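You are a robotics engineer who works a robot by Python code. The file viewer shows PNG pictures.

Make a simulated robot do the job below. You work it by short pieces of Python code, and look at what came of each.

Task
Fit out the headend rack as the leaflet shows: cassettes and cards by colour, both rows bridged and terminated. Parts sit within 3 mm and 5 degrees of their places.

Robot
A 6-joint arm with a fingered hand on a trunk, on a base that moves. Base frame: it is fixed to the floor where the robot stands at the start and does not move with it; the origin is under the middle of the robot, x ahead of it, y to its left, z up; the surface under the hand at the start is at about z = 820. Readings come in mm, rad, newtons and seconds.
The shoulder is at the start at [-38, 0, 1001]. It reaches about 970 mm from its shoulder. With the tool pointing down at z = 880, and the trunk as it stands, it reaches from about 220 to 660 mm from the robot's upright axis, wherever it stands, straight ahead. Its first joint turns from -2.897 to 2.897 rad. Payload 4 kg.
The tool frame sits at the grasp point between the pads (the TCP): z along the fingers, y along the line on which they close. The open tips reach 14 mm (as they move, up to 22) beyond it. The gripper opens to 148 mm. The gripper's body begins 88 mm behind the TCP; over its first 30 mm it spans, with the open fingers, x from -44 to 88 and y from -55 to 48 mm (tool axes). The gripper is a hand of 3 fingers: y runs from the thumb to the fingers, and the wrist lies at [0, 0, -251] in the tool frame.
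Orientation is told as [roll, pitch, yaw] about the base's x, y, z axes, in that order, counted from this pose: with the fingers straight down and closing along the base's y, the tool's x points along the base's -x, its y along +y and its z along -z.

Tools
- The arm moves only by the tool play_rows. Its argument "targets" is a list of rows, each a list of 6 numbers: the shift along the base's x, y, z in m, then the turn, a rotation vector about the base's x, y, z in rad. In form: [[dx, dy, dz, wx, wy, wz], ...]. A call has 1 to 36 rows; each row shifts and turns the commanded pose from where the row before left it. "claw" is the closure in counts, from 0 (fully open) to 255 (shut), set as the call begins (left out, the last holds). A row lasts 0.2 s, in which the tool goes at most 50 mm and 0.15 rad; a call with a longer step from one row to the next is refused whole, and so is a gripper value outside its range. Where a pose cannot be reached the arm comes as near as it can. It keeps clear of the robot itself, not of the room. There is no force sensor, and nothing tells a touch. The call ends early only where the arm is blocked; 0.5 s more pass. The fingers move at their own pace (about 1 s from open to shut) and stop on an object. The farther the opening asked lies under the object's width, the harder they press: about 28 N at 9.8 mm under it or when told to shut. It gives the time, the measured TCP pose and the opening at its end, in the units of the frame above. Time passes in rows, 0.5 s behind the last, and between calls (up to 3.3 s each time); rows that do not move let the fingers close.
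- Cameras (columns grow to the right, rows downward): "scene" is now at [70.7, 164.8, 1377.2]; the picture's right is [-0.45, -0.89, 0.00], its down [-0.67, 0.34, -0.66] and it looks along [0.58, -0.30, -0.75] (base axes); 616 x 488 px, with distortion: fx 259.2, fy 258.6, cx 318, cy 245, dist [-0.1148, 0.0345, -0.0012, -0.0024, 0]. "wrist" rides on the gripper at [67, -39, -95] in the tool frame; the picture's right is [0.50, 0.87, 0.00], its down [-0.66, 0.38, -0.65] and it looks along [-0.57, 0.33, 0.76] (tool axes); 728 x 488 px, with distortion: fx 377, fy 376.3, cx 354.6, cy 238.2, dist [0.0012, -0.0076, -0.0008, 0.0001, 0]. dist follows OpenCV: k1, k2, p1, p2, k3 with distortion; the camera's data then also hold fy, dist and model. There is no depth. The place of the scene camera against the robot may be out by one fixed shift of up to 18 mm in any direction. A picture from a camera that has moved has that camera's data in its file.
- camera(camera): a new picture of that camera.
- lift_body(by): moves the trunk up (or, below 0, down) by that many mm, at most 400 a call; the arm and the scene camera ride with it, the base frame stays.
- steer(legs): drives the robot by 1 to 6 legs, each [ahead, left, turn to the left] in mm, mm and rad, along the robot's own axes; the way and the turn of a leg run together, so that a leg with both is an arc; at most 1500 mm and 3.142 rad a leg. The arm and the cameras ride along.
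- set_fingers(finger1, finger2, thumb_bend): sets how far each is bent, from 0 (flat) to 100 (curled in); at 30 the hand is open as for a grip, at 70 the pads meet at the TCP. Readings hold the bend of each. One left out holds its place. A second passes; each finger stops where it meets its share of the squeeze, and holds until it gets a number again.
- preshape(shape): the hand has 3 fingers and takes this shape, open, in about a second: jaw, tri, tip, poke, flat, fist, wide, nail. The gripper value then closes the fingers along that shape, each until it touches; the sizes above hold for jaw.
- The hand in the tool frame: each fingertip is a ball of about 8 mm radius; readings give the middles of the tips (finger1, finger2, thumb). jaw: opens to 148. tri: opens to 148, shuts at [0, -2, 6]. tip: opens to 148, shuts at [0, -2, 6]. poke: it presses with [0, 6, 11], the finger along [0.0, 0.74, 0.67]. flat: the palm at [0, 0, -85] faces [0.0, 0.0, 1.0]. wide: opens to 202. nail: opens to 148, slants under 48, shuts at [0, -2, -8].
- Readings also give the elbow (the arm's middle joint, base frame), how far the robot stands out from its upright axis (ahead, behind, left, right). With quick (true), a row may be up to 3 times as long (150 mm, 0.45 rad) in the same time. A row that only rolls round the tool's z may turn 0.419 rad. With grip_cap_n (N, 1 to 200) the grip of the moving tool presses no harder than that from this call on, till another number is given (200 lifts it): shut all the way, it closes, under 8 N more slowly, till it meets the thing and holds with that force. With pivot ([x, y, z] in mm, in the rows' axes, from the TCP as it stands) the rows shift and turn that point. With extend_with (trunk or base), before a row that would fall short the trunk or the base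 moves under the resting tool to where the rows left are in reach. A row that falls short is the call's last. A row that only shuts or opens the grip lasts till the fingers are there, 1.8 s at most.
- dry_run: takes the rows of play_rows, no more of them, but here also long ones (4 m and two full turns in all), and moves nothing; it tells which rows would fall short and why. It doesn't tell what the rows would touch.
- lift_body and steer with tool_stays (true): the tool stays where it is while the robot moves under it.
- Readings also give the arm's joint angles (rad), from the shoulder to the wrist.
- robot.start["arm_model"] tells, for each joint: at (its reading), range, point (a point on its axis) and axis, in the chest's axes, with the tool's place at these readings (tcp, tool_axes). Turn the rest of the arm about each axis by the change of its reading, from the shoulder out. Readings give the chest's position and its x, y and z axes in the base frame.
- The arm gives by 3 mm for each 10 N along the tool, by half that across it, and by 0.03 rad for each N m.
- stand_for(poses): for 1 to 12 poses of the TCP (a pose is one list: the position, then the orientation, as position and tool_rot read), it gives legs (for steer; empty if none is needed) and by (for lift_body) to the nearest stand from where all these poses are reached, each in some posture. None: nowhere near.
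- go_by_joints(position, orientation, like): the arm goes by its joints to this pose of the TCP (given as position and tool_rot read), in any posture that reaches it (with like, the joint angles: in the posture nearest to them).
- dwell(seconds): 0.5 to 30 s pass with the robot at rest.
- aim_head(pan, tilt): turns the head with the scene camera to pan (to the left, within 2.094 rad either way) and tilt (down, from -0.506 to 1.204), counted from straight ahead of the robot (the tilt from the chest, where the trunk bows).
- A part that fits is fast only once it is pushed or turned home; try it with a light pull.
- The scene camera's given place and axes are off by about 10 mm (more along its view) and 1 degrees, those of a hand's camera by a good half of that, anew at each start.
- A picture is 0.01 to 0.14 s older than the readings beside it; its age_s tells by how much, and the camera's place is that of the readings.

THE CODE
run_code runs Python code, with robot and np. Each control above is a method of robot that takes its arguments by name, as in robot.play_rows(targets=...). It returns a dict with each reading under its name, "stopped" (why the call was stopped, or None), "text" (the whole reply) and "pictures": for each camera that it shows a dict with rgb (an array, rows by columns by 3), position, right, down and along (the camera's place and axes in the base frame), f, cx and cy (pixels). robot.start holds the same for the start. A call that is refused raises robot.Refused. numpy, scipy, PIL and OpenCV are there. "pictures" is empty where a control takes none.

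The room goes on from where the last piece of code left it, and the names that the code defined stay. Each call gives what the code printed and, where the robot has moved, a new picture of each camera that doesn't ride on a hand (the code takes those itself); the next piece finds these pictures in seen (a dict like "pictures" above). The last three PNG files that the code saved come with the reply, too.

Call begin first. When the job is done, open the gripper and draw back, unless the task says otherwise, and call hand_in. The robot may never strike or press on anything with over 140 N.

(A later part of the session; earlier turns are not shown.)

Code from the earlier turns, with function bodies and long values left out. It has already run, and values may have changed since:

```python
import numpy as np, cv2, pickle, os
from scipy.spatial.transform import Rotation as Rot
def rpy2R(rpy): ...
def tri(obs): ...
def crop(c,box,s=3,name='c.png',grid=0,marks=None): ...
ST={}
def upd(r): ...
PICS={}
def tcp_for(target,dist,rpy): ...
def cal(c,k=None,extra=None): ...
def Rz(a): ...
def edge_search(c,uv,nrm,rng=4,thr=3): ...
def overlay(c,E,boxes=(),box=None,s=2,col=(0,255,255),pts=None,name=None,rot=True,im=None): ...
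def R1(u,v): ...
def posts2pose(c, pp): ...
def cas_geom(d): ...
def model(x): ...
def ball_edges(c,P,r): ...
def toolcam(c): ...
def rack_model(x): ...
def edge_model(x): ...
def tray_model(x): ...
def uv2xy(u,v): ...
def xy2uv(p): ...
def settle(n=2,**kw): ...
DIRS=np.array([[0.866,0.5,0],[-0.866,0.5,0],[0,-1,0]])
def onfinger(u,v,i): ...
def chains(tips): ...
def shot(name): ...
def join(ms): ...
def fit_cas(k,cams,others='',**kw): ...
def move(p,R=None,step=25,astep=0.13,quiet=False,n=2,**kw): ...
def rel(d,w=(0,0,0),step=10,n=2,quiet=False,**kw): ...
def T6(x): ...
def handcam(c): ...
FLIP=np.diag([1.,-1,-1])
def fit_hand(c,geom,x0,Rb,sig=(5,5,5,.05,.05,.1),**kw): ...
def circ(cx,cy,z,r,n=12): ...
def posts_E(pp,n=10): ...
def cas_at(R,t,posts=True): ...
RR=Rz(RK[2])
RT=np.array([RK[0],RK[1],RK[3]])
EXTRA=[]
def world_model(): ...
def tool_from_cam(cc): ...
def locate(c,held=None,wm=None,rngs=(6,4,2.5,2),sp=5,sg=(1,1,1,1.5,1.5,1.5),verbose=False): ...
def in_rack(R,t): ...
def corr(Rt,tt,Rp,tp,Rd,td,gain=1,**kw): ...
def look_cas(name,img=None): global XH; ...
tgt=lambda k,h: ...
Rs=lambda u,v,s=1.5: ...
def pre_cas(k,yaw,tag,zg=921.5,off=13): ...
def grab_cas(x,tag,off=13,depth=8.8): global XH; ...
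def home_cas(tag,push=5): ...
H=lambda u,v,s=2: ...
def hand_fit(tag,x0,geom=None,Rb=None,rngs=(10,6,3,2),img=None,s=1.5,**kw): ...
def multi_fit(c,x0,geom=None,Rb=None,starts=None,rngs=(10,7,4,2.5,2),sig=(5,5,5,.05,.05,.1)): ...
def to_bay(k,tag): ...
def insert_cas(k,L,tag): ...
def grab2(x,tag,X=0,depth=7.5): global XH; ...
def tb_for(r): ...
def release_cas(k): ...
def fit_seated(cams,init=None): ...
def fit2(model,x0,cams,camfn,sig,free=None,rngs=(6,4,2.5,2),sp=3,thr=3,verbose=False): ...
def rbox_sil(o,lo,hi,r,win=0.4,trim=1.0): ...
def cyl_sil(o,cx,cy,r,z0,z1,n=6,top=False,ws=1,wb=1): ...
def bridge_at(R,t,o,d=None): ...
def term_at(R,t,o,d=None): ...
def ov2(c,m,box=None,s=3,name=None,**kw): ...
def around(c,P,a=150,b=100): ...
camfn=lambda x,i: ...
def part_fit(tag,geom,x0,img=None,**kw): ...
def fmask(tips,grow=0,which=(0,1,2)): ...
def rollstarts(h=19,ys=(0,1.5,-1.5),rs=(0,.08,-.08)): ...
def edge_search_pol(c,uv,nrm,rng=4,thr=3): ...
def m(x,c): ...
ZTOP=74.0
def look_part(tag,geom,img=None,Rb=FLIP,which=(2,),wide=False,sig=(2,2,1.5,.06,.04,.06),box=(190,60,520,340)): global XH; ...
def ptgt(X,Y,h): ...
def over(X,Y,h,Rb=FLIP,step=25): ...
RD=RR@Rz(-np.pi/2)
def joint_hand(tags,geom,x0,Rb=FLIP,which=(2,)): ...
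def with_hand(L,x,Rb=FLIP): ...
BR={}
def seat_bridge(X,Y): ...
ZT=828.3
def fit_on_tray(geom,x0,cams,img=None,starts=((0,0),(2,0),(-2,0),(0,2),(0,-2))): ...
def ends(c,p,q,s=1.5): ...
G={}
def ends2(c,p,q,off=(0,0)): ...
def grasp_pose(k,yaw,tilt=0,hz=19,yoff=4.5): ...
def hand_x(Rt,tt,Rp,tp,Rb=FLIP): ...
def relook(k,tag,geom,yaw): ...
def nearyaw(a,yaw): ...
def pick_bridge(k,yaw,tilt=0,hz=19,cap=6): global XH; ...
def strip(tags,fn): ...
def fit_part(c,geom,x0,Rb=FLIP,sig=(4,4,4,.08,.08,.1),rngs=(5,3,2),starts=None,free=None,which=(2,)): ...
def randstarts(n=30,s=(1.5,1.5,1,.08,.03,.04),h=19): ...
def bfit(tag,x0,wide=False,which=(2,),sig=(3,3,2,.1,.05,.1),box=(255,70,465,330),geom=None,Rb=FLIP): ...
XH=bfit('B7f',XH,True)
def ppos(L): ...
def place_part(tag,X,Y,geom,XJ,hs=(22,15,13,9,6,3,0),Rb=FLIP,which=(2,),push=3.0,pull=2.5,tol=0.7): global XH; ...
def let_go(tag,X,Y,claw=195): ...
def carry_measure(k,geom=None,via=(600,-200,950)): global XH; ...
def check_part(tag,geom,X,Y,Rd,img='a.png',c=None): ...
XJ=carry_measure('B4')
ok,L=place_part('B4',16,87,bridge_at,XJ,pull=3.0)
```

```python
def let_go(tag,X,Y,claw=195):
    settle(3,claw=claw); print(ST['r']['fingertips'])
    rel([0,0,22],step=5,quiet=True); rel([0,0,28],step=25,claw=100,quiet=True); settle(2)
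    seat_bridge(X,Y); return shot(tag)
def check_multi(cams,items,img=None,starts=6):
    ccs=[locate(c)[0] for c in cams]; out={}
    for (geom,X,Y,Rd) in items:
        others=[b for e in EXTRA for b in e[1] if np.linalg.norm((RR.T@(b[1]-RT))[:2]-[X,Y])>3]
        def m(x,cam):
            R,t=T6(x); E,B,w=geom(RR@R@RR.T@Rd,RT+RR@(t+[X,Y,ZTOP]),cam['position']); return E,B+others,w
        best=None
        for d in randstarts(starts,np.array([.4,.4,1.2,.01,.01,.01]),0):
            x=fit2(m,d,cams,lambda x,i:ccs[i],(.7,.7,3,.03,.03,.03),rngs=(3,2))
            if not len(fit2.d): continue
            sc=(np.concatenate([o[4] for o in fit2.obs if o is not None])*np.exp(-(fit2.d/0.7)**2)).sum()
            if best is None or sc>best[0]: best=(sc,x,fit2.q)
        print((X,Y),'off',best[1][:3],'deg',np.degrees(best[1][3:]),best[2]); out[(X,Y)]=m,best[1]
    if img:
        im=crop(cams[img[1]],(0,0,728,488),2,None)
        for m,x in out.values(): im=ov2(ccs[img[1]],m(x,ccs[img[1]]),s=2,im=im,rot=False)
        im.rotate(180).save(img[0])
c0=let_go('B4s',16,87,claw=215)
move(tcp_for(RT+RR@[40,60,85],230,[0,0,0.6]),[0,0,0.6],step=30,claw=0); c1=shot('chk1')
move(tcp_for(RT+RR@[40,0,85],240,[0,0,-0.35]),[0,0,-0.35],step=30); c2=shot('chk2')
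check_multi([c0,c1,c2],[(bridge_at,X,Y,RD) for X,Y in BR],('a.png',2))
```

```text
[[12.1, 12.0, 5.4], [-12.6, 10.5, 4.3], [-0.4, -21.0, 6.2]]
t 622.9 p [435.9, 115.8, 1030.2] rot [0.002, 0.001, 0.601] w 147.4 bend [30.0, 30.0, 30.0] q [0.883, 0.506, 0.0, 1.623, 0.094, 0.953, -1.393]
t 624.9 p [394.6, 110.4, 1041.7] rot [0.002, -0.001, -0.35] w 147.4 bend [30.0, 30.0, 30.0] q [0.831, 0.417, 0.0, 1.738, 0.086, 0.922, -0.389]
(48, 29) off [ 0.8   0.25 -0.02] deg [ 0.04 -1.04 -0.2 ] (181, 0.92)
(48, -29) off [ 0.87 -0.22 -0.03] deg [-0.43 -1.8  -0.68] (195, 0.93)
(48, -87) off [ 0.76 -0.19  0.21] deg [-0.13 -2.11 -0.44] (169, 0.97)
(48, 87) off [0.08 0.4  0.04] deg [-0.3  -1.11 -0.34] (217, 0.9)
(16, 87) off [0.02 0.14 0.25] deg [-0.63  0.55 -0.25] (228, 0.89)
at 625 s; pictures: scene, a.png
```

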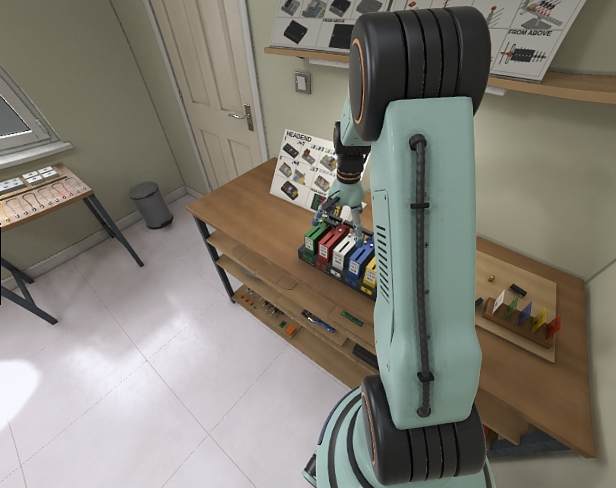

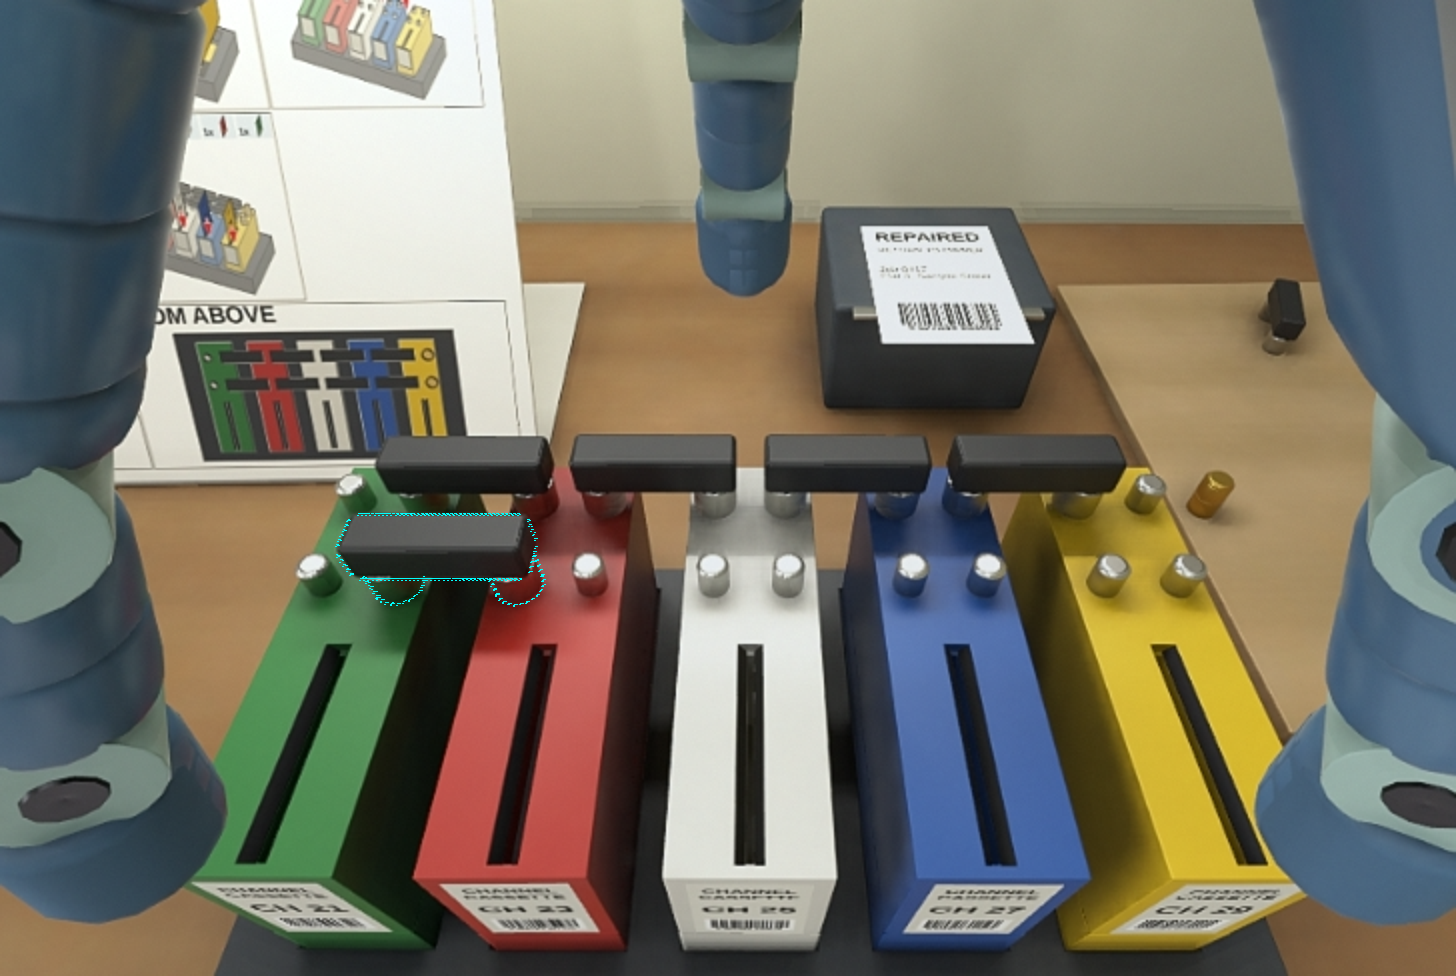

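```python
def grasp_pose(k,yaw,tilt=0,hz=19,yoff=4.5):
    tv=[tilt,0,0] if np.isscalar(tilt) else list(tilt)
    R=rpy2R([0,0,yaw])@Rot.from_rotvec(tv).as_matrix()
    ctr=np.r_[G[k][:2],ZT+hz]; return ctr-R@[0,-yoff,6],R
def shoulder(): r=ST['r']; return np.array(r['chest position'])+30*np.array(r['chest axes'][0])
for s in (1,-1):
    P,R=grasp_pose('B3',-0.19,(0,0.07*s,0),21); print(s,np.linalg.norm(P+R@[0,0,-251]-shoulder()))
    if np.linalg.norm(P+R@[0,0,-251]-shoulder())<712: tl=(0,0.07*s,0)
move([560,-50,1030],[0,0,-0.2],step=40); move([730,-160,950],[0,0,-0.19],step=30,claw=185)
if pick_bridge('B3',-0.19,tl,hz=21):
    rel([-30,0,60],step=12,quiet=True)
    XJ=carry_measure('B3')
    over(16,29,50)
    ok,L=place_part('B3',16,29,bridge_at,XJ,pull=3.0); print(ok)
```

```text
1 736.1764981591456
-1 702.6888593183947
t 626.7 p [560.7, -49.5, 1033.2] rot [0.001, 0.002, -0.197] w 147.4 bend [30.0, 30.0, 30.0] q [1.278, 0.536, 0.0, 1.625, 0.11, 0.956, -1.0]
t 629.2 p [732.1, -161.3, 946.4] rot [0.001, 0.0, -0.197] w 40.5 bend [65.0, 65.0, 58.0] q [1.527, 1.009, 0.0, 1.038, 0.105, 1.093, -1.236]
B3a [ 784.94 -168.66   -0.19  828.82] (110, 0.97) moved [-1.26 -2.58]
B3b [ 785.83 -168.96   -0.19  828.78] (131, 0.94) moved [ 0.89 -0.3 ]
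err [-0.49 -0.22  1.12]
B3c [ 1.19 -3.34 26.49] [-3.99  3.02 -0.32] (51, 88, 0.91) [[10.9, 8.4, 3.9], [-10.1, 8.1, 4.8], [-0.1, -16.5, 5.7]] [68.0, 68.0, 65.0]
B3d [ 1.19 -3.32 26.51] [-4.    3.   -0.32] (59, 94, 0.89) [[10.9, 8.4, 3.9], [-10.1, 8.1, 4.8], [-0.1, -16.5, 5.7]] [68.0, 68.0, 65.0]
t 637.1 p [786.5, -165.2, 865.5] rot [-0.004, -0.068, -0.192] w 18.4 bend [68.0, 68.0, 65.0] q [1.525, 1.283, 0.0, 0.714, 0.073, 1.08, -1.22]
B3e [ 1.08 -3.43 26.29] [-3.92  3.04  0.4 ] (54, 90, 0.9) [[10.2, 8.4, 4.1], [-9.6, 7.9, 3.5], [-0.1, -16.5, 5.7]] [68.0, 68.0, 65.0]
B3f [ 1.05 -3.3  26.03] [-4.3   2.63  0.16] (53, 96, 0.84) [[10.2, 8.4, 4.1], [-9.6, 7.9, 3.5], [-0.1, -16.5, 5.7]] [68.0, 68.0, 65.0]
joint [ 1.02 -3.42 26.2 ] [-3.91  2.76  0.36] (186, 0.89)
t 647.1 p [440.8, 142.7, 1018.9] rot [-0.07, -0.042, 1.753] w 17.9 bend [68.0, 69.0, 65.0] q [0.848, 0.532, 0.0, 1.616, 0.079, 0.852, -2.503]
B3_0 hand [ 0.93 -3.3  26.7 ] [-4.61  2.79 -0.46] (55, 97, 0.87) | loc (473, 0.14) 
     at [14.74 26.32 49.11] rot [-0.34  0.64  0.76] tool [ 9.6 26.1 75.5]
B3_h22 hand [ 0.89 -3.16 26.9 ] [-4.74  2.81 -0.63] (48, 87, 0.83) | loc (487, 0.23) 
     at [16.39 30.43 21.11] rot [-0.01  1.14  0.98] tool [11.6 30.  47.8]
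B3_h15 hand [ 0.98 -3.25 26.84] [-4.63  2.92 -0.55] (45, 90, 0.81) | loc (485, 0.24) 
     at [16.27 29.73 15.31] rot [-0.17  0.31  0.85] tool [11.  29.4 41.8]
B3_h13 hand [ 0.88 -3.27 26.95] [-4.3   2.78 -0.57] (49, 90, 0.86) | loc (495, 0.23) 
     at [15.53 28.83 12.19] rot [0.07 0.61 1.38] tool [10.5 28.3 38.9]
B3_h9 hand [ 0.94 -3.32 27.03] [-4.16  2.85 -0.41] (47, 89, 0.88) | loc (493, 0.22) 
     at [15.95 29.47  7.71] rot [-0.43  0.2   0.68] tool [10.8 29.2 34.5]
B3_h6 hand [ 0.81 -3.35 26.95] [-4.1   2.47 -0.41] (45, 92, 0.78) | loc (473, 0.22) 
     at [16.11 29.45  5.21] rot [0.69 0.07 0.73] tool [10.9 28.7 31.9]
B3_h3 hand [ 0.86 -3.3  26.87] [-4.23  2.49 -0.62] (45, 89, 0.75) | loc (476, 0.24) 
     at [15.97 29.38  1.97] rot [-0.03  0.33  0.94] tool [10.9 29.  28.6]
B3_h0 hand [ 0.66 -2.88 26.47] [-5.4   1.95 -0.51] (42, 88, 0.7) | loc (471, 0.25) 
     at [15.9  29.17  0.41] rot [0.53 1.49 0.86] tool [11.2 28.7 26.6]
B3_push hand [ 0.72 -2.94 26.47] [-4.56  3.37 -0.49] (45, 91, 0.82) | loc (466, 0.25) 
     at [15.93 29.32 -1.66] rot [-0.89  0.55  0.79] tool [11.2 28.9 24.5]
B3_pull hand [ 0.59 -3.17 26.75] [-4.67  2.75  0.01] (41, 88, 0.73) | loc (479, 0.22) 
     at [16.18 29.18  2.79] rot [-0.31  0.76  0.32] tool [11.2 28.6 29.3]
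push -1.6635891037072952 pull 2.7896169861859335
False
at 658 s; pictures: scene, b.png, a.png
```

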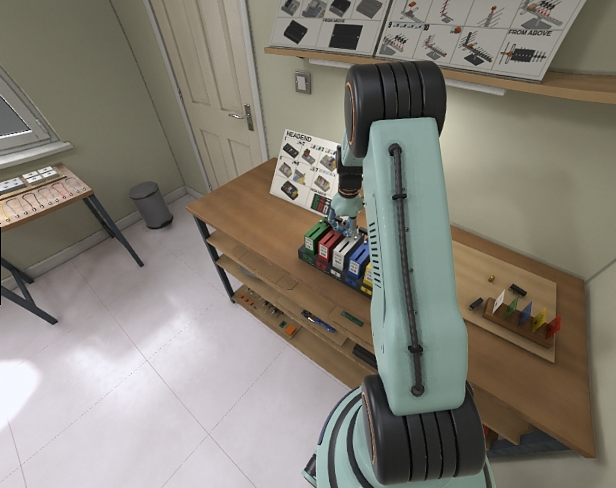

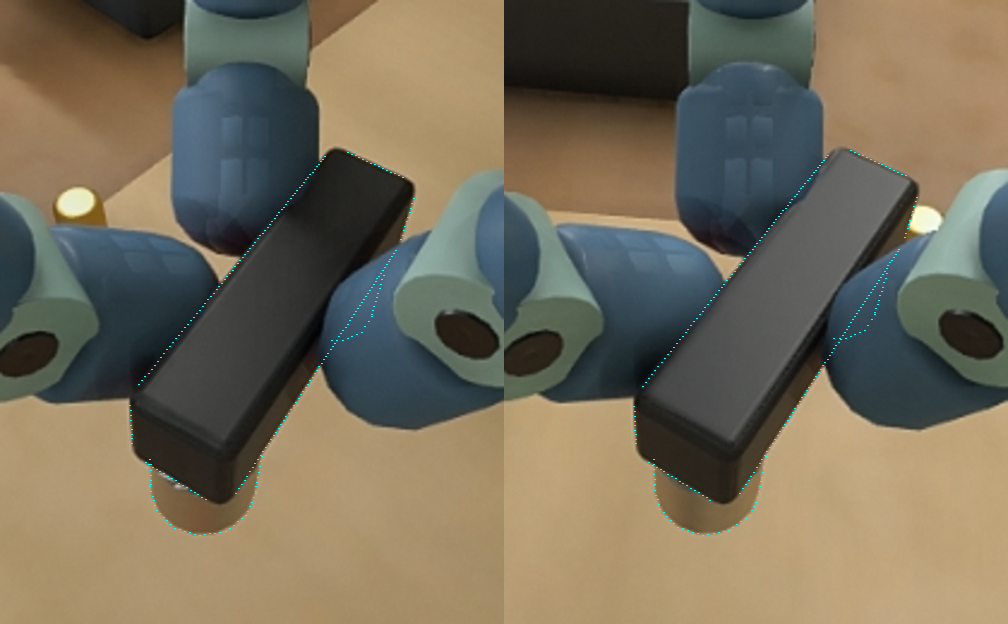

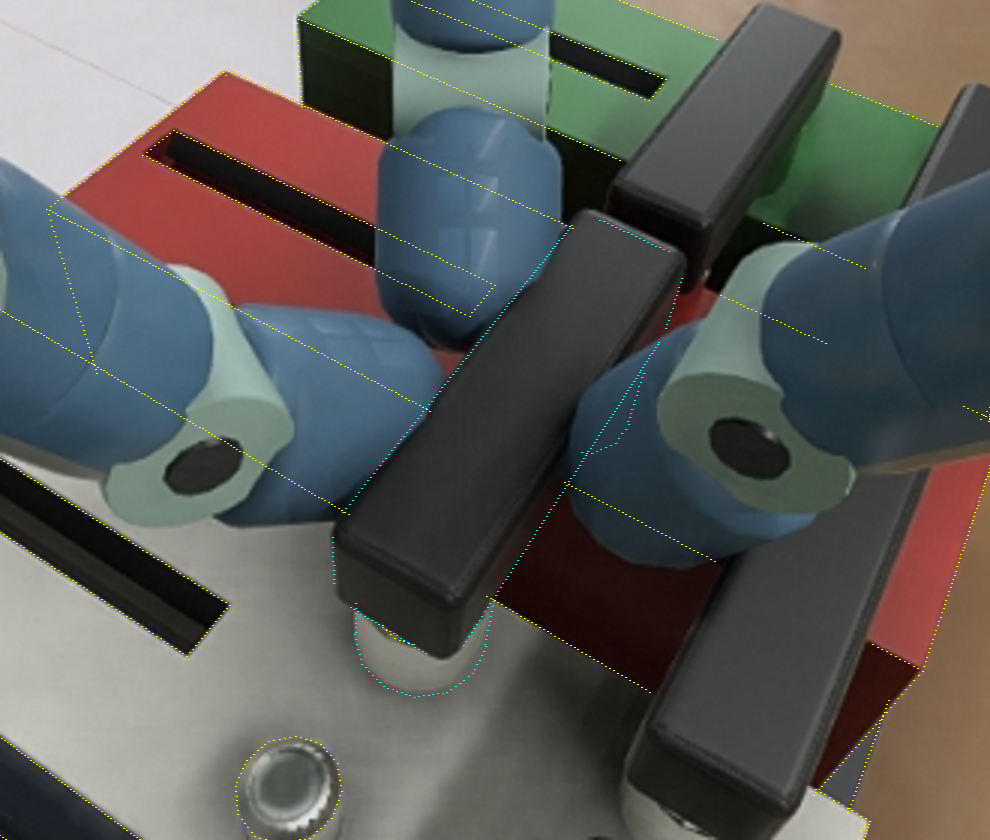

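```python
def push_test(tag,geom,XJ,push=5,pull=3,Rb=FLIP,which=(2,)):
    global XH
    XH=XJ.copy(); L=look_part(tag+'_0',geom,Rb=Rb,which=which)
    rel([0,0,-push],step=1,n=3,quiet=True); XH=XJ.copy(); L=look_part(tag+'_push',geom,Rb=Rb,which=which); h1=ppos(L)[2]
    rel([0,0,push+pull],step=1.5,quiet=True); XH=XJ.copy(); L=look_part(tag+'_pull',geom,'a.png',Rb=Rb,which=which); h2=ppos(L)[2]
    rel([0,0,-pull],step=1.5,quiet=True); print('push',h1,'pull',h2); return h2<h1+1.4
print(push_test('B3t',bridge_at,XJ,5,2.5))
```

```text
B3t_0 hand [ 0.24 -2.53 26.03] [-6.38  1.24 -0.11] (42, 91, 0.74) | loc (474, 0.24) 
     at [15.94 29.2   0.41] rot [1.25 2.48 0.54] tool [11.6 28.3 26.2]
B3t_push hand [ 0.06 -3.02 25.9 ] [-3.85  3.21 -0.15] (49, 97, 0.9) | loc (473, 0.26) 
     at [15.97 30.04 -1.78] rot [-0.68 -0.26  0.47] tool [11.1 28.9 23.8]
B3t_pull hand [ 0.56 -2.98 27.37] [-4.27  3.73 -0.47] (43, 89, 0.78) | loc (478, 0.24) 
     at [15.82 29.51 -1.23] rot [-1.4   0.45  0.81] tool [11.  28.9 25.9]
push -1.779516802069793 pull -1.228259922666325
True
at 662 s; pictures: scene, a.png
```

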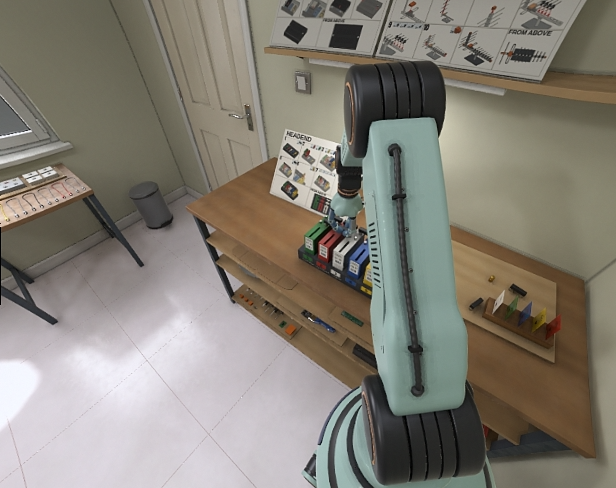

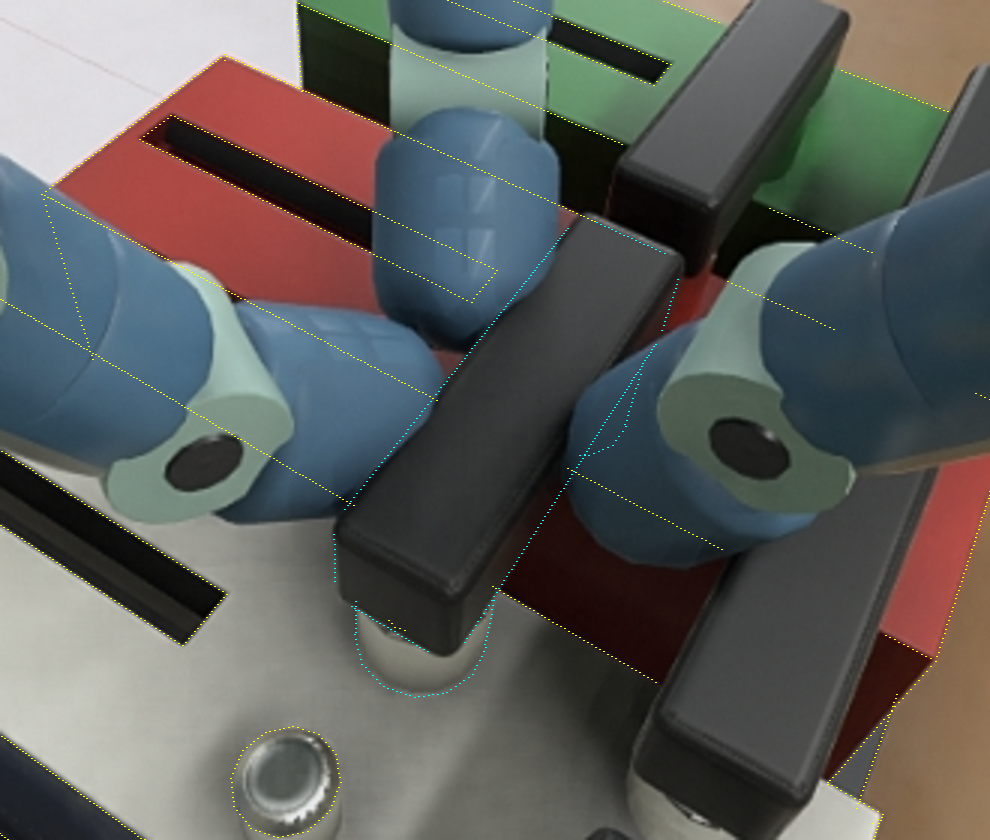

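```python
let_go('B3s',16,29,claw=215)
move([540,-100,1030],[0,0,0.0],step=40,claw=0)
move([560,-260,985],[0,0,-1.3],step=30); shot('cs0')
move([640,-290,985],[0,0,-2.0],step=30); shot('cs1')
move([690,-330,985],[0,0,-2.8],step=30); shot('cs2')
for i in range(3): crop(PICS['cs%d'%i],(0,0,728,488),1.6,'abc'[i]+'.png',grid=50)
```

```text
[[12.0, 9.8, 4.3], [-11.0, 11.0, 4.1], [-0.2, -18.3, 6.1]]
t 669.6 p [539.2, -99.0, 1029.0] rot [0.006, -0.005, 0.001] w 147.8 bend [30.0, 30.0, 30.0] q [1.349, 0.449, 0.0, 1.794, 0.122, 0.876, -1.286]
t 672.5 p [558.8, -259.8, 986.8] rot [-0.007, 0.002, -1.301] w 147.8 bend [30.0, 30.0, 30.0] q [1.67, 0.524, 0.0, 1.874, 0.136, 0.764, -0.328]
t 674.3 p [639.2, -289.6, 983.6] rot [-0.003, -0.002, -2.0] w 147.8 bend [30.0, 30.0, 30.0] q [1.731, 0.7, 0.0, 1.567, 0.117, 0.895, 0.337]
t 676.2 p [689.8, -330.3, 984.6] rot [0.001, 0.003, -2.802] w 147.8 bend [30.0, 30.0, 30.0] q [1.794, 0.831, 0.0, 1.319, 0.108, 1.014, 1.094]
at 676 s; pictures: scene, a.png, b.png, c.png
```

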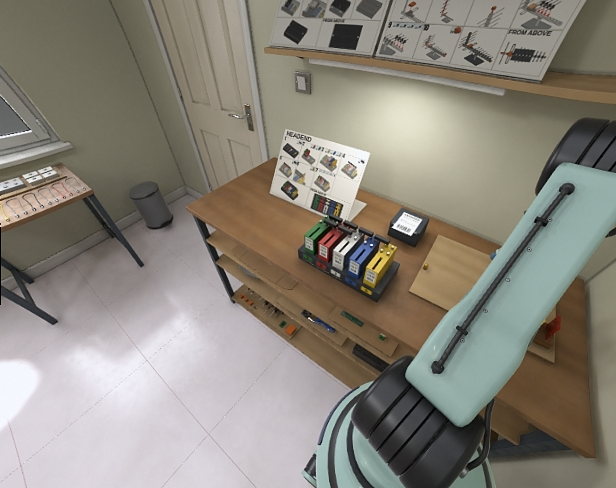

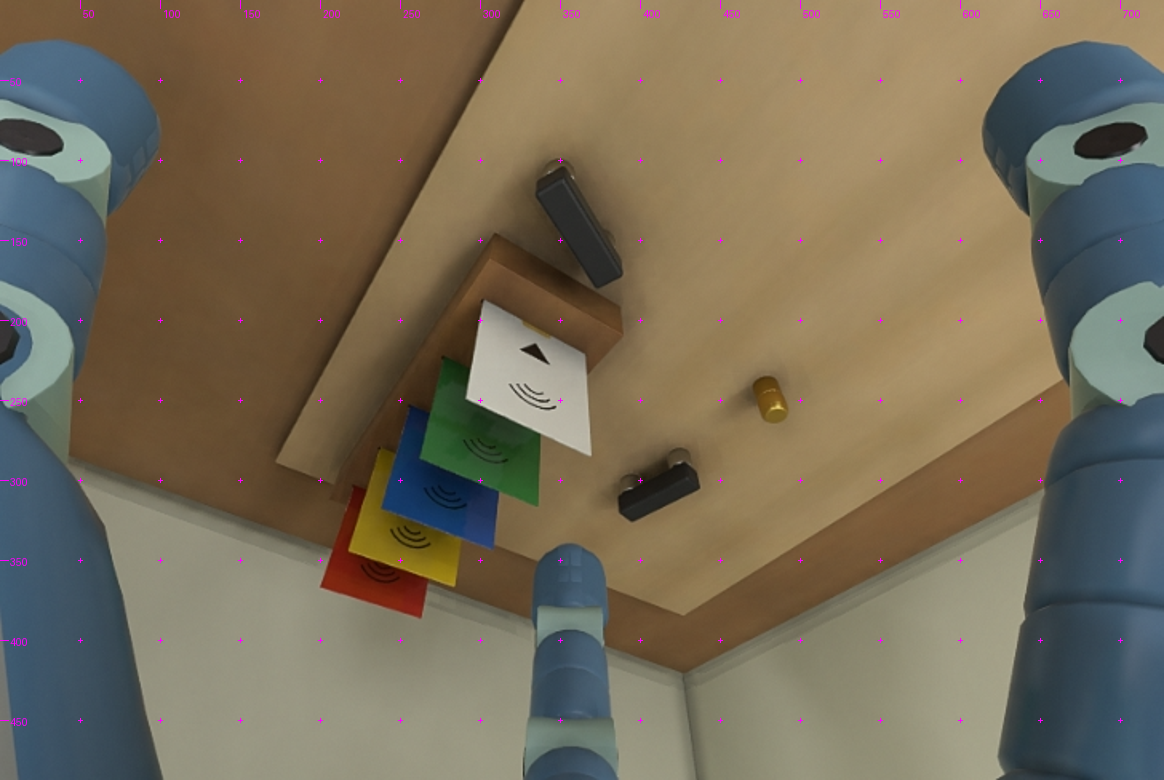

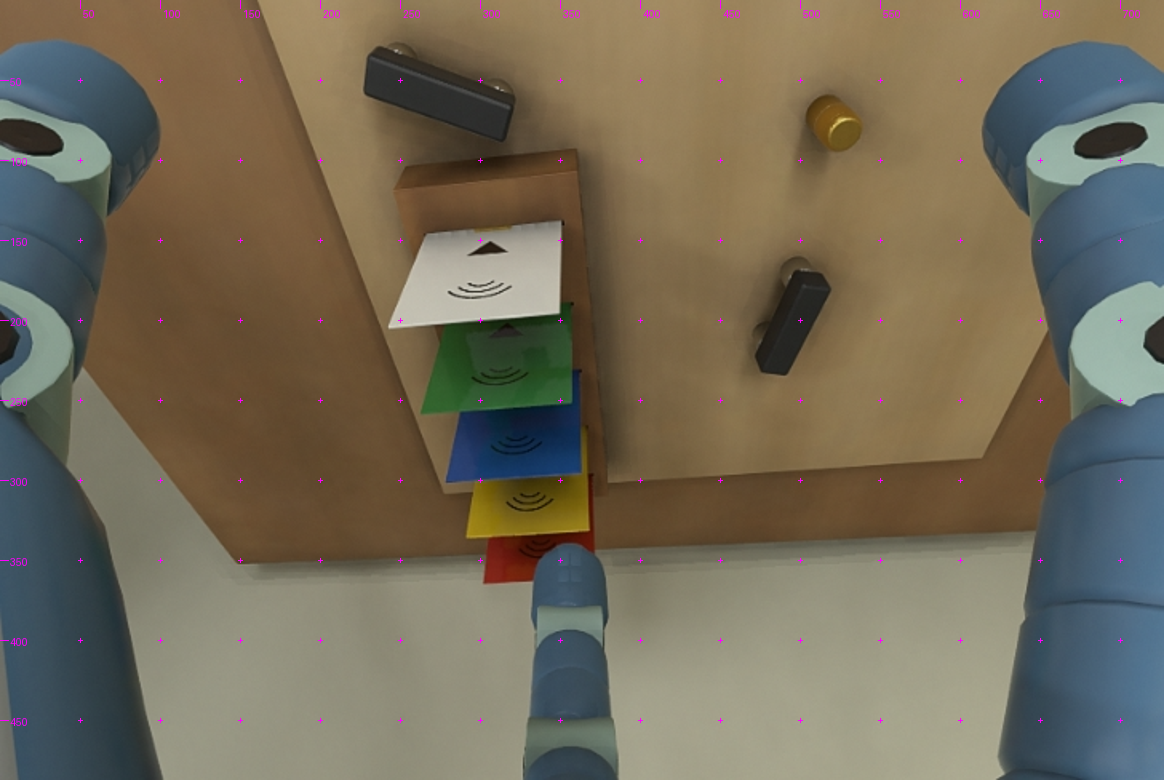

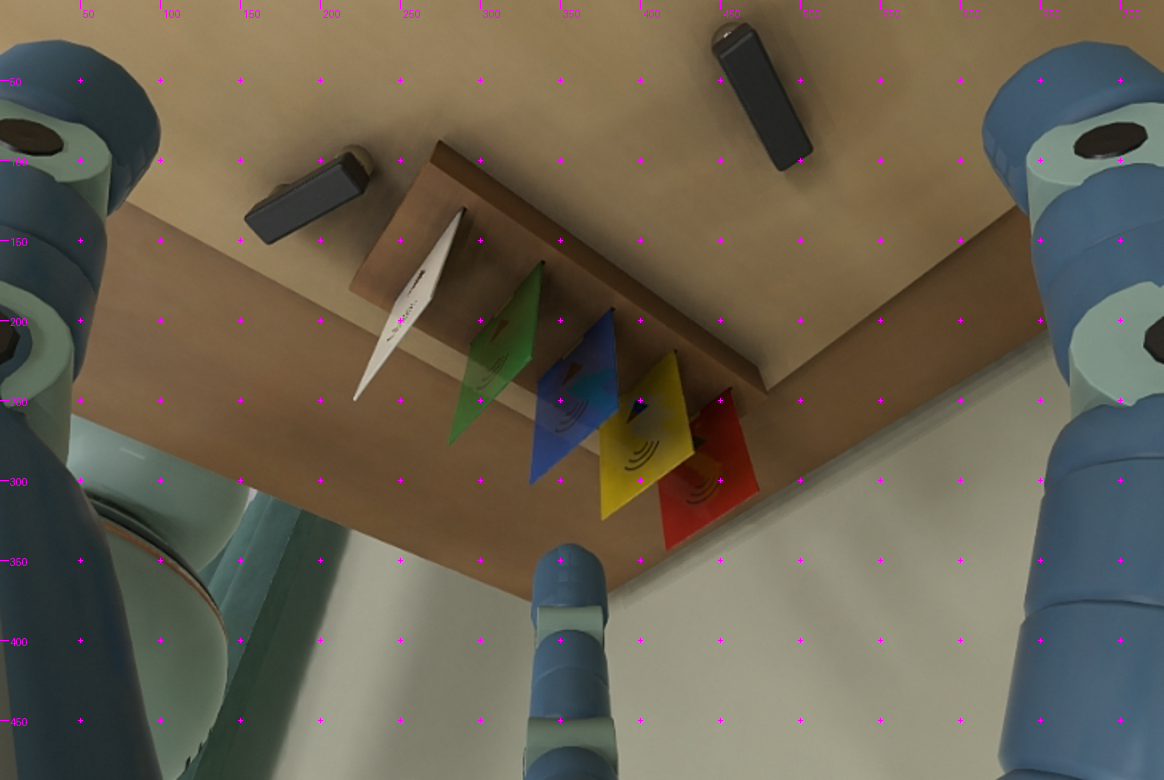

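```python
cs=[cal(PICS['cs%d'%i]) for i in range(3)]
def t3(*pts): 
    P,e=tri([(c,*H(*p,1.6)) for c,p in zip(cs,pts) if p]); return P,np.abs(e).max()
CARD={}
for k,n,f in [('w',[(466,399),(389,328),(354,401)],[(591,456),(559,314),(432,300)]),('g',[(420,458),(421,414),(448,446)],[(538,507),(571,403),(532,357)]),('b',[(382,510),(446,483),(530,485)],[(493,549),(581,474),(618,411)]),('y',[(348,552),(466,538),(602,520)],[(456,586),(589,531),(694,453)]),('r',[(320,586),(484,583),(667,550)],[(421,617),None,(759,490)])]:
    a,e1=t3(*n); b,e2=t3(*f); d=b-a; CARD[k]=np.r_[(a+b)/2,np.arctan2(d[1],d[0])]; print(k,a,b,e1,e2,np.linalg.norm(d),CARD[k])
print('stand near top',t3((489,257),(395,189),(350,289)),'far top',t3((623,333),(579,169),(431,161)),'far bottom',t3((620,310),(577,149),(439,141)))
print('white foot',t3((483,300),(426,234),None),t3((585,353),(562,221),(463,209)))
x=fit_on_tray(bridge_at,G['B5'],[PICS['cs%d'%i] for i in range(3)]); print(x,fit_on_tray.q); G['B5']=x[:3]
x=fit_on_tray(bridge_at,G['B6'],[PICS['cs%d'%i] for i in range(3)]); print(x,fit_on_tray.q); G['B6']=x[:3]
```

```text
w [ 586.08 -335.97  918.72] [ 638.79 -325.5   918.34] 1.6 1.3 53.748013017632566 [ 612.43 -330.73  918.53    0.2 ]
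g [ 593.65 -373.15  918.45] [ 646.44 -362.47  918.28] 1.5 1.0 53.86143061944638 [ 620.04 -367.81  918.37    0.2 ]
b [ 601.58 -409.97  919.05] [ 653.74 -399.73  918.57] 0.9 1.4 53.159133222042 [ 627.66 -404.85  918.81    0.19]
y [ 608.83 -447.47  918.72] [ 661.85 -436.71  918.42] 1.0 1.2 54.102543189292305 [ 635.34 -442.09  918.57    0.2 ]
r [ 616.54 -485.67  917.41] [ 668.92 -474.76  916.95] 1.2 0.4 53.50261167471126 [ 642.73 -480.21  917.18    0.21]
stand near top (array([ 574.74, -320.88,  851.66]), np.float64(1.8)) far top (array([ 643.36, -306.64,  851.27]), np.float64(1.9)) far bottom (array([ 643.29, -306.53,  831.86]), np.float64(1.1))
white foot (array([ 586.38, -339.  ,  851.12]), np.float64(0.1)) (array([ 639.01, -326.97,  852.51]), np.float64(1.7))
[ 593.41 -286.3     2.9   828.11] (219, 0.97)
[ 748.2  -370.41    1.52  827.91] (195, 0.96)
at 676 s; pictures: none, as the robot has not moved
```

```python
def hand_spheres(tips):
    S=[]
    for ch in chains(tips):
        for k,(r0,r1) in enumerate([(9,10.5),(10.5,11.5),(11.5,11.5)]):
            for s in np.linspace(0,1,8): S.append(np.r_[ch[k]*(1-s)+ch[k+1]*s,r0*(1-s)+r1*s])
    for a in np.linspace(0,2*np.pi,12,endpoint=False): S.append([33*np.cos(a),33*np.sin(a),-100,15])
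    S.append([70,-41,-103,28])
    return np.array(S)
def tips_for(r): return [DIRS[i]*r+[0,0,6] for i in range(3)]
def box_dist(P,box):
    R,t,lo,hi=box; q=(P-t)@R; return np.linalg.norm(np.maximum(np.maximum(np.array(lo)-q,q-np.array(hi)),0),axis=1)
def clear(P,R,tips,boxes):
    S=hand_spheres(tips); W=S[:,:3]@R.T+P; return [round(float((box_dist(W,b)-S[:,3]).min()),1) for b in boxes]
STAND=(Rz(0.2),np.array([609.05,-313.8,828.]),(-35,-188,0),(35,0,23))
def cardbox(k): return (Rz(CARD[k][3]),CARD[k][:3],(-27,-1,-86),(27,1,0))
for yaw in (-0.24,2.9):
    for tl in (-.3,-.2,-.1,0,.1,.2,.3):
        P,R=grasp_pose('B5',yaw,tl,21)
        print(yaw,tl,[clear(P,R,tips_for(r),[STAND,cardbox('w')]) for r in (28,23,17,11)],clear(P+[0,0,30],R,tips_for(25),[cardbox('w')]))
```

```text
-0.24 -0.3 [[-6.9, -6.4], [-3.5, -6.6], [1.3, -7.0], [6.2, -7.2]] [-6.8]
-0.24 -0.2 [[-4.5, -6.7], [-1.2, -6.9], [3.5, -7.3], [8.3, -7.3]] [-6.9]
-0.24 -0.1 [[-2.7, -7.3], [1.0, -7.3], [5.6, -7.3], [10.3, -5.4]] [-7.0]
-0.24 0 [[-1.0, -7.3], [2.7, -7.3], [7.4, -5.5], [12.1, -1.5]] [-4.7]
-0.24 0.1 [[0.5, -6.7], [4.2, -5.4], [8.9, -1.2], [13.6, 3.1]] [0.7]
-0.24 0.2 [[1.8, -2.4], [5.6, -0.6], [10.2, 3.7], [14.8, 8.0]] [6.0]
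-0.24 0.3 [[3.5, 3.2], [6.7, 4.9], [11.2, 9.0], [15.7, 13.2]] [11.0]
2.9 -0.3 [[-1.9, 0.5], [0.6, 2.1], [4.4, 6.4], [8.1, 10.2]] [3.5]
2.9 -0.2 [[-3.6, -4.6], [-0.5, -3.0], [3.1, 1.5], [6.7, 5.5]] [-0.6]
2.9 -0.1 [[-5.1, -9.6], [-2.0, -7.9], [1.6, -3.1], [5.2, 0.9]] [-4.6]
2.9 0 [[-6.1, -11.5], [-3.3, -11.5], [0.0, -7.6], [3.6, -3.6]] [-8.6]
2.9 0.1 [[-7.9, -11.5], [-5.0, -11.5], [-1.7, -11.5], [1.8, -7.8]] [-11.1]
2.9 0.2 [[-8.4, -10.8], [-6.5, -10.9], [-3.4, -11.4], [-0.0, -11.5]] [-10.9]
2.9 0.3 [[-9.4, -10.6], [-8.1, -10.9], [-5.4, -10.9], [-2.0, -11.4]] [-10.8]
at 676 s; pictures: none, as the robot has not moved
```

```python
tp=[DIRS[0]*28+[0,0,6],DIRS[1]*28+[0,0,6],DIRS[2]*21.5+[0,0,6]]
for tl in (.25,.3):
    for pt in (-.25,-.12,0,.12,.25):
        out=[]
        for sx in (0,5):
            P,R=grasp_pose('B5',-0.24,(tl,pt,0),21); P=P+Rz(-0.24)@[-sx,0,0]
            out.append(clear(P,R,tp,[STAND,cardbox('w')])+clear(P+[0,0,30],R,tp,[cardbox('w')]))
        print(tl,pt,out)
move([740,-360,960],[0,0,-1.62],step=30,claw=185)
P,R=grasp_pose('B6',-1.62,0,21); print(clear(P,R,tips_for(28),[STAND]+[cardbox(k) for k in 'wgb']))
if pick_bridge('B6',-1.62,0,hz=21):
    rel([0,0,100],step=15,quiet=True)
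    move([680,-230,970],step=25,quiet=True)
    XJ=carry_measure('B6',via=(620,-170,950))
    over(16,-29,50)
    ok,L=place_part('B6',16,-29,bridge_at,XJ,push=4.5,pull=3.0); print(ok)
```

```text
0.25 -0.25 [[7.6, 11.2, 14.4], [9.7, 15.3, 17.6]]
0.25 -0.12 [[7.4, 6.3, 12.0], [9.5, 9.7, 14.4]]
0.25 0 [[7.2, 3.2, 10.1], [9.3, 5.4, 12.0]]
0.25 0.12 [[7.0, 0.4, 7.9], [9.1, 2.5, 9.9]]
0.25 0.25 [[6.8, -2.7, 5.3], [8.7, -0.6, 7.3]]
0.3 -0.25 [[8.2, 13.3, 16.7], [10.2, 17.1, 19.6]]
0.3 -0.12 [[8.0, 8.9, 14.6], [10.0, 11.9, 16.8]]
0.3 0 [[7.7, 5.9, 12.7], [9.8, 8.0, 14.6]]
0.3 0.12 [[7.5, 3.0, 10.5], [9.5, 5.2, 12.4]]
0.3 0.25 [[7.2, -0.1, 7.8], [9.3, 2.0, 9.7]]
t 678.7 p [741.8, -360.8, 961.5] rot [0.008, -0.007, -1.618] w 39.0 bend [60.0, 60.0, 59.0] q [1.827, 1.018, 0.0, 1.031, 0.096, 1.112, -0.112]
[49.1, 59.0, 38.1, 40.7]
B6a [ 746.35 -370.23    1.51  828.34] (123, 0.97) moved [-1.84  0.18]
B6b [ 747.01 -370.32    1.52  828.17] (143, 0.93) moved [ 0.66 -0.09]
err [-1.44 -1.33 -0.85]
B6c [ 0.15 -3.47 26.24] [-4.44 -0.12 -0.48] (55, 92, 0.89) [[10.3, 8.3, 4.3], [-10.0, 8.5, 3.4], [-0.2, -16.8, 5.5]] [68.0, 68.0, 65.0]
B6d [ 0.27 -3.42 25.77] [-4.94 -0.04 -0.35] (60, 96, 0.95) [[10.3, 8.3, 4.3], [-10.0, 8.5, 3.4], [0.2, -17.9, 5.2]] [68.0, 68.0, 65.0]
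t 687.5 p [751.5, -372.1, 863.9] rot [0.002, 0.007, -1.629] w 17.6 bend [68.0, 68.0, 65.0] q [1.834, 1.206, 0.0, 0.939, 0.115, 1.023, -0.126]
B6e [ 0.06 -3.66 26.16] [-4.6  -0.92 -0.72] (56, 93, 0.89) [[8.7, 7.5, 4.2], [-8.9, 8.3, 4.2], [0.2, -17.9, 5.2]] [68.0, 69.0, 65.0]
B6f [ 0.21 -3.55 25.79] [-4.87 -0.47 -0.25] (57, 95, 0.92) [[9.1, 8.3, 4.1], [-8.9, 8.3, 4.2], [0.2, -17.9, 5.2]] [69.0, 69.0, 65.0]
joint [ 0.25 -3.72 25.87] [-4.49 -0.44 -0.43] (191, 0.88)
t 701.5 p [449.6, 91.1, 1020.7] rot [-0.076, 0.007, 1.74] w 16.8 bend [69.0, 69.0, 65.0] q [0.908, 0.473, 0.0, 1.724, 0.031, 0.829, -2.524]
B6_0 hand [ 0.39 -3.48 26.38] [-4.96  0.82 -0.34] (59, 99, 0.88) | loc (518, 0.2) 
     at [ 14.64 -27.43  50.51] rot [-1.2   0.69  0.01] tool [  9.2 -26.8  76.6]
B6_h22 hand [ 0.25 -3.51 26.72] [-4.57  0.79 -0.24] (46, 88, 0.82) | loc (568, 0.23) 
     at [ 17.02 -29.94  20.86] rot [-1.56  0.02 -0.14] tool [ 11.4 -29.3  47.2]
B6_h15 hand [ 0.14 -3.42 26.81] [-4.65  0.61 -0.28] (48, 98, 0.84) | loc (581, 0.23) 
     at [ 15.85 -28.74  13.19] rot [-0.68 -0.02 -0.09] tool [ 10.3 -28.5  39.6]
B6_h13 hand [ 0.16 -3.57 26.81] [-4.26  0.66 -0.19] (48, 93, 0.82) | loc (578, 0.25) 
     at [ 14.93 -28.2   12.51] rot [-1.05 -0.   -0.67] tool [  9.4 -27.8  39. ]
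B6_r0 hand [ 0.17 -3.45 26.78] [-4.59  0.69 -0.27] (48, 97, 0.84) | loc (585, 0.24) 
     at [ 16.36 -29.1   13.  ] rot [-1.47 -0.03 -0.09] tool [ 10.8 -28.5  39.4]
B6_h9 hand [ 0.18 -3.89 24.66] [-5.7  -1.16  0.42] (43, 97, 0.78) | loc (581, 0.24) 
     at [ 16.23 -28.66   9.97] rot [ 0.75  1.43 -0.68] tool [ 10.5 -28.3  34.3]
B6_h6 hand [-0.08 -3.16 26.31] [-5.73 -0.25 -0.7 ] (46, 92, 0.72) | loc (579, 0.23) 
     at [ 15.87 -29.15   6.18] rot [0.15 1.06 0.38] tool [ 10.6 -29.2  32.1]
B6_h3 hand [ 0.09 -3.48 26.54] [-4.84  0.38 -0.73] (48, 97, 0.84) | loc (574, 0.24) 
     at [ 15.47 -28.95   3.52] rot [-1.15  0.31 -0.15] tool [  9.9 -28.4  29.7]
B6_h0 hand [-0.08 -3.07 26.86] [-5.48  0.2  -0.73] (49, 92, 0.9) | loc (563, 0.25) 
     at [ 15.76 -28.35  -2.04] rot [-0.61  1.2   0.43] tool [ 10.7 -28.2  24.5]
B6_push hand [-0.18 -3.18 25.28] [-4.65  0.34 -0.62] (56, 94, 0.96) | loc (557, 0.22) 
     at [ 15.47 -28.1   -2.03] rot [-0.58  0.07  0.36] tool [ 10.3 -28.2  22.9]
B6_pull hand [-0.01 -3.14 27.1 ] [-4.97  0.65 -0.61] (48, 97, 0.82) | loc (565, 0.26) 
     at [ 15.42 -28.36  -1.77] rot [-0.97  0.61  0.31] tool [ 10.2 -28.2  25. ]
push -2.0273287414494234 pull -1.766413948625086
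True
at 713 s; pictures: scene, b.png, a.png
```

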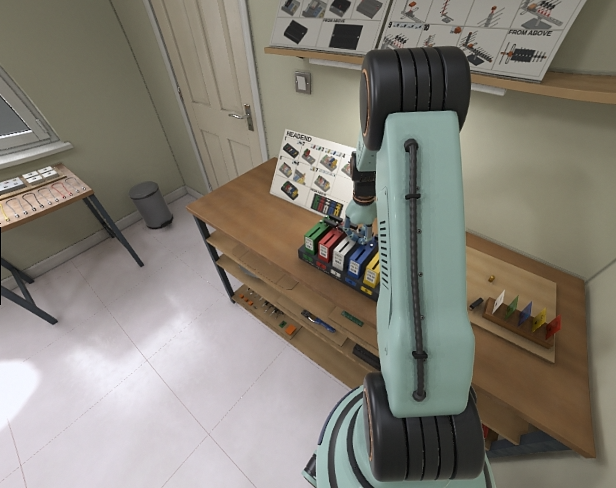

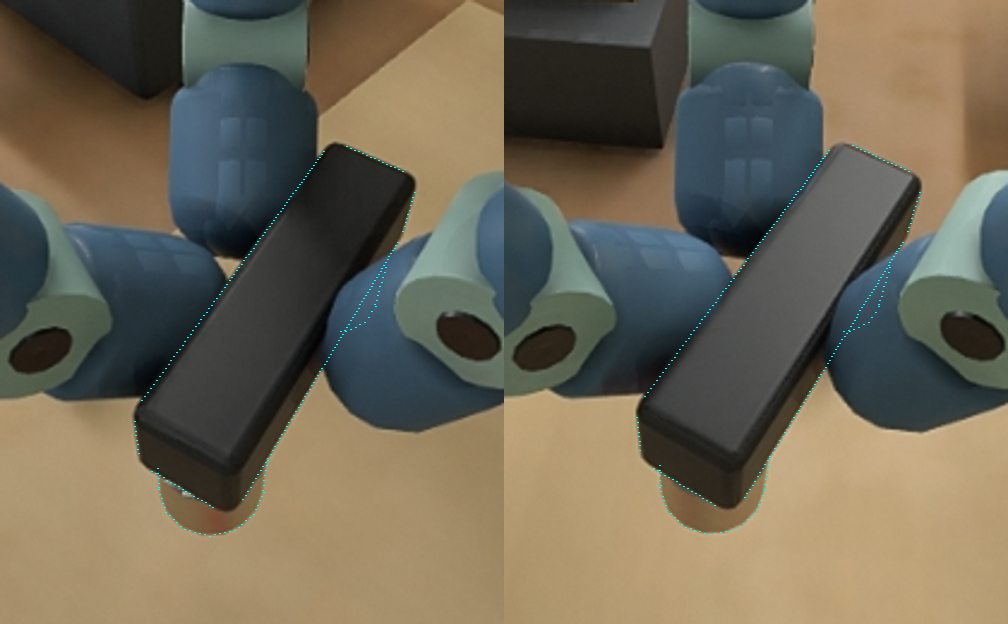

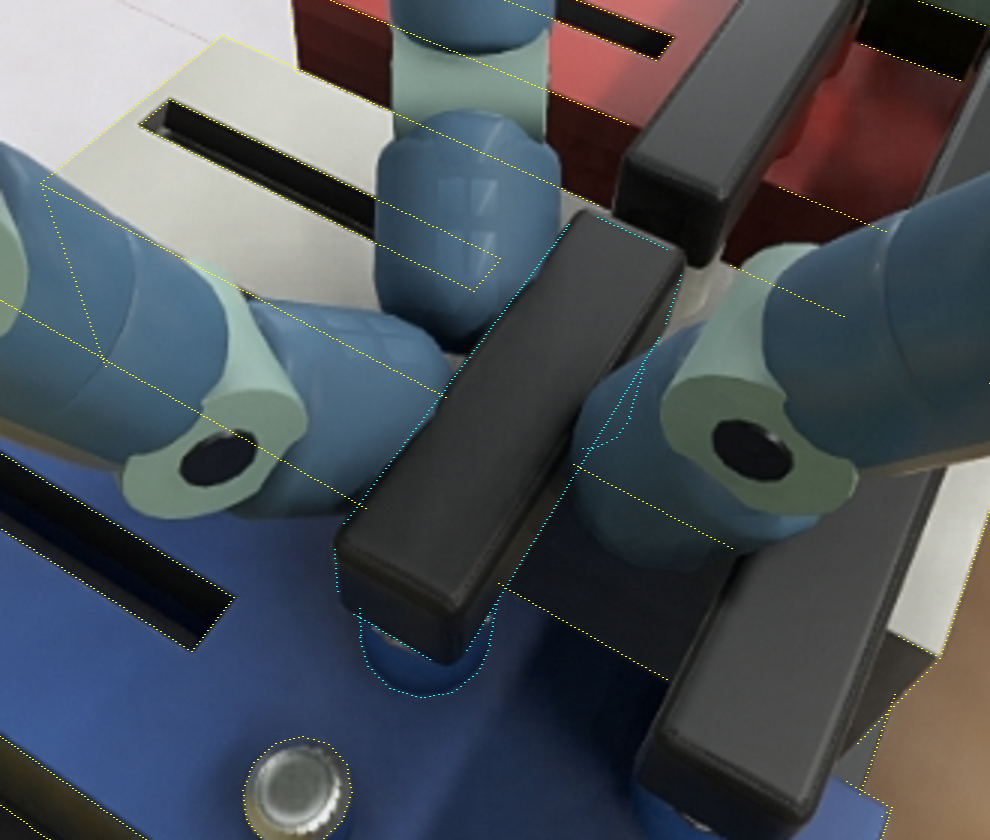

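```python
let_go('B6s',16,-29,claw=215)
move([540,-120,1030],[0,0,0.3],step=40,claw=185)
r=upd(robot.set_fingers(finger1=59.5,finger2=59.5,thumb_bend=62)); settle(3); print(ST['r']['fingertips'])
k='B5'; tl=(0.25,-0.17,0); hz=19.3; yaw=-0.24
P,R=grasp_pose(k,yaw,tl,hz)
move(P+[0,45,90],R,step=25); move(P+[0,8,45],R,step=15); move(P+[0,0,27],R,step=8,n=4)
ok,Rt,tt,z=relook(k,k+'a',bridge_at,yaw)
print(clear(tt,Rt,ST['r']['fingertips'],[STAND,cardbox('w')]),clear(P,R,ST['r']['fingertips'],[STAND,cardbox('w')]))
crop(PICS['B5a'],(0,0,728,488),1.5,None).rotate(180).save('a.png')
```

```text
[[11.5, 10.4, 4.0], [-11.4, 10.3, 3.8], [-0.2, -19.4, 5.2]]
t 720.6 p [542.2, -118.6, 1031.6] rot [-0.001, -0.004, 0.301] w 40.5 bend [59.0, 59.0, 59.0] q [1.388, 0.442, 0.0, 1.81, 0.117, 0.873, -1.621]
[[23.5, 13.5, 6.3], [-24.1, 13.9, 5.5], [0.6, -22.1, 5.4]]
t 724.0 p [593.5, -236.1, 941.1] rot [-0.245, -0.159, -0.223] w 29.1 bend [59.0, 59.0, 62.0] q [1.48, 0.649, 0.0, 1.817, -0.325, 0.661, -0.834]
t 725.3 p [593.6, -272.4, 897.7] rot [-0.256, -0.174, -0.224] w 29.1 bend [59.0, 59.0, 62.0] q [1.536, 0.731, 0.0, 1.85, -0.415, 0.539, -0.789]
t 726.8 p [594.6, -281.0, 880.5] rot [-0.25, -0.166, -0.216] w 29.1 bend [59.0, 59.0, 62.0] q [1.552, 0.768, 0.0, 1.85, -0.426, 0.503, -0.799]
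B5a [ 594.74 -286.      2.9   827.9 ] (119, 0.94) moved [1.33 0.3 ]
[24.1, 10.7] [6.9, 7.7]
at 727 s; pictures: scene, a.png
```

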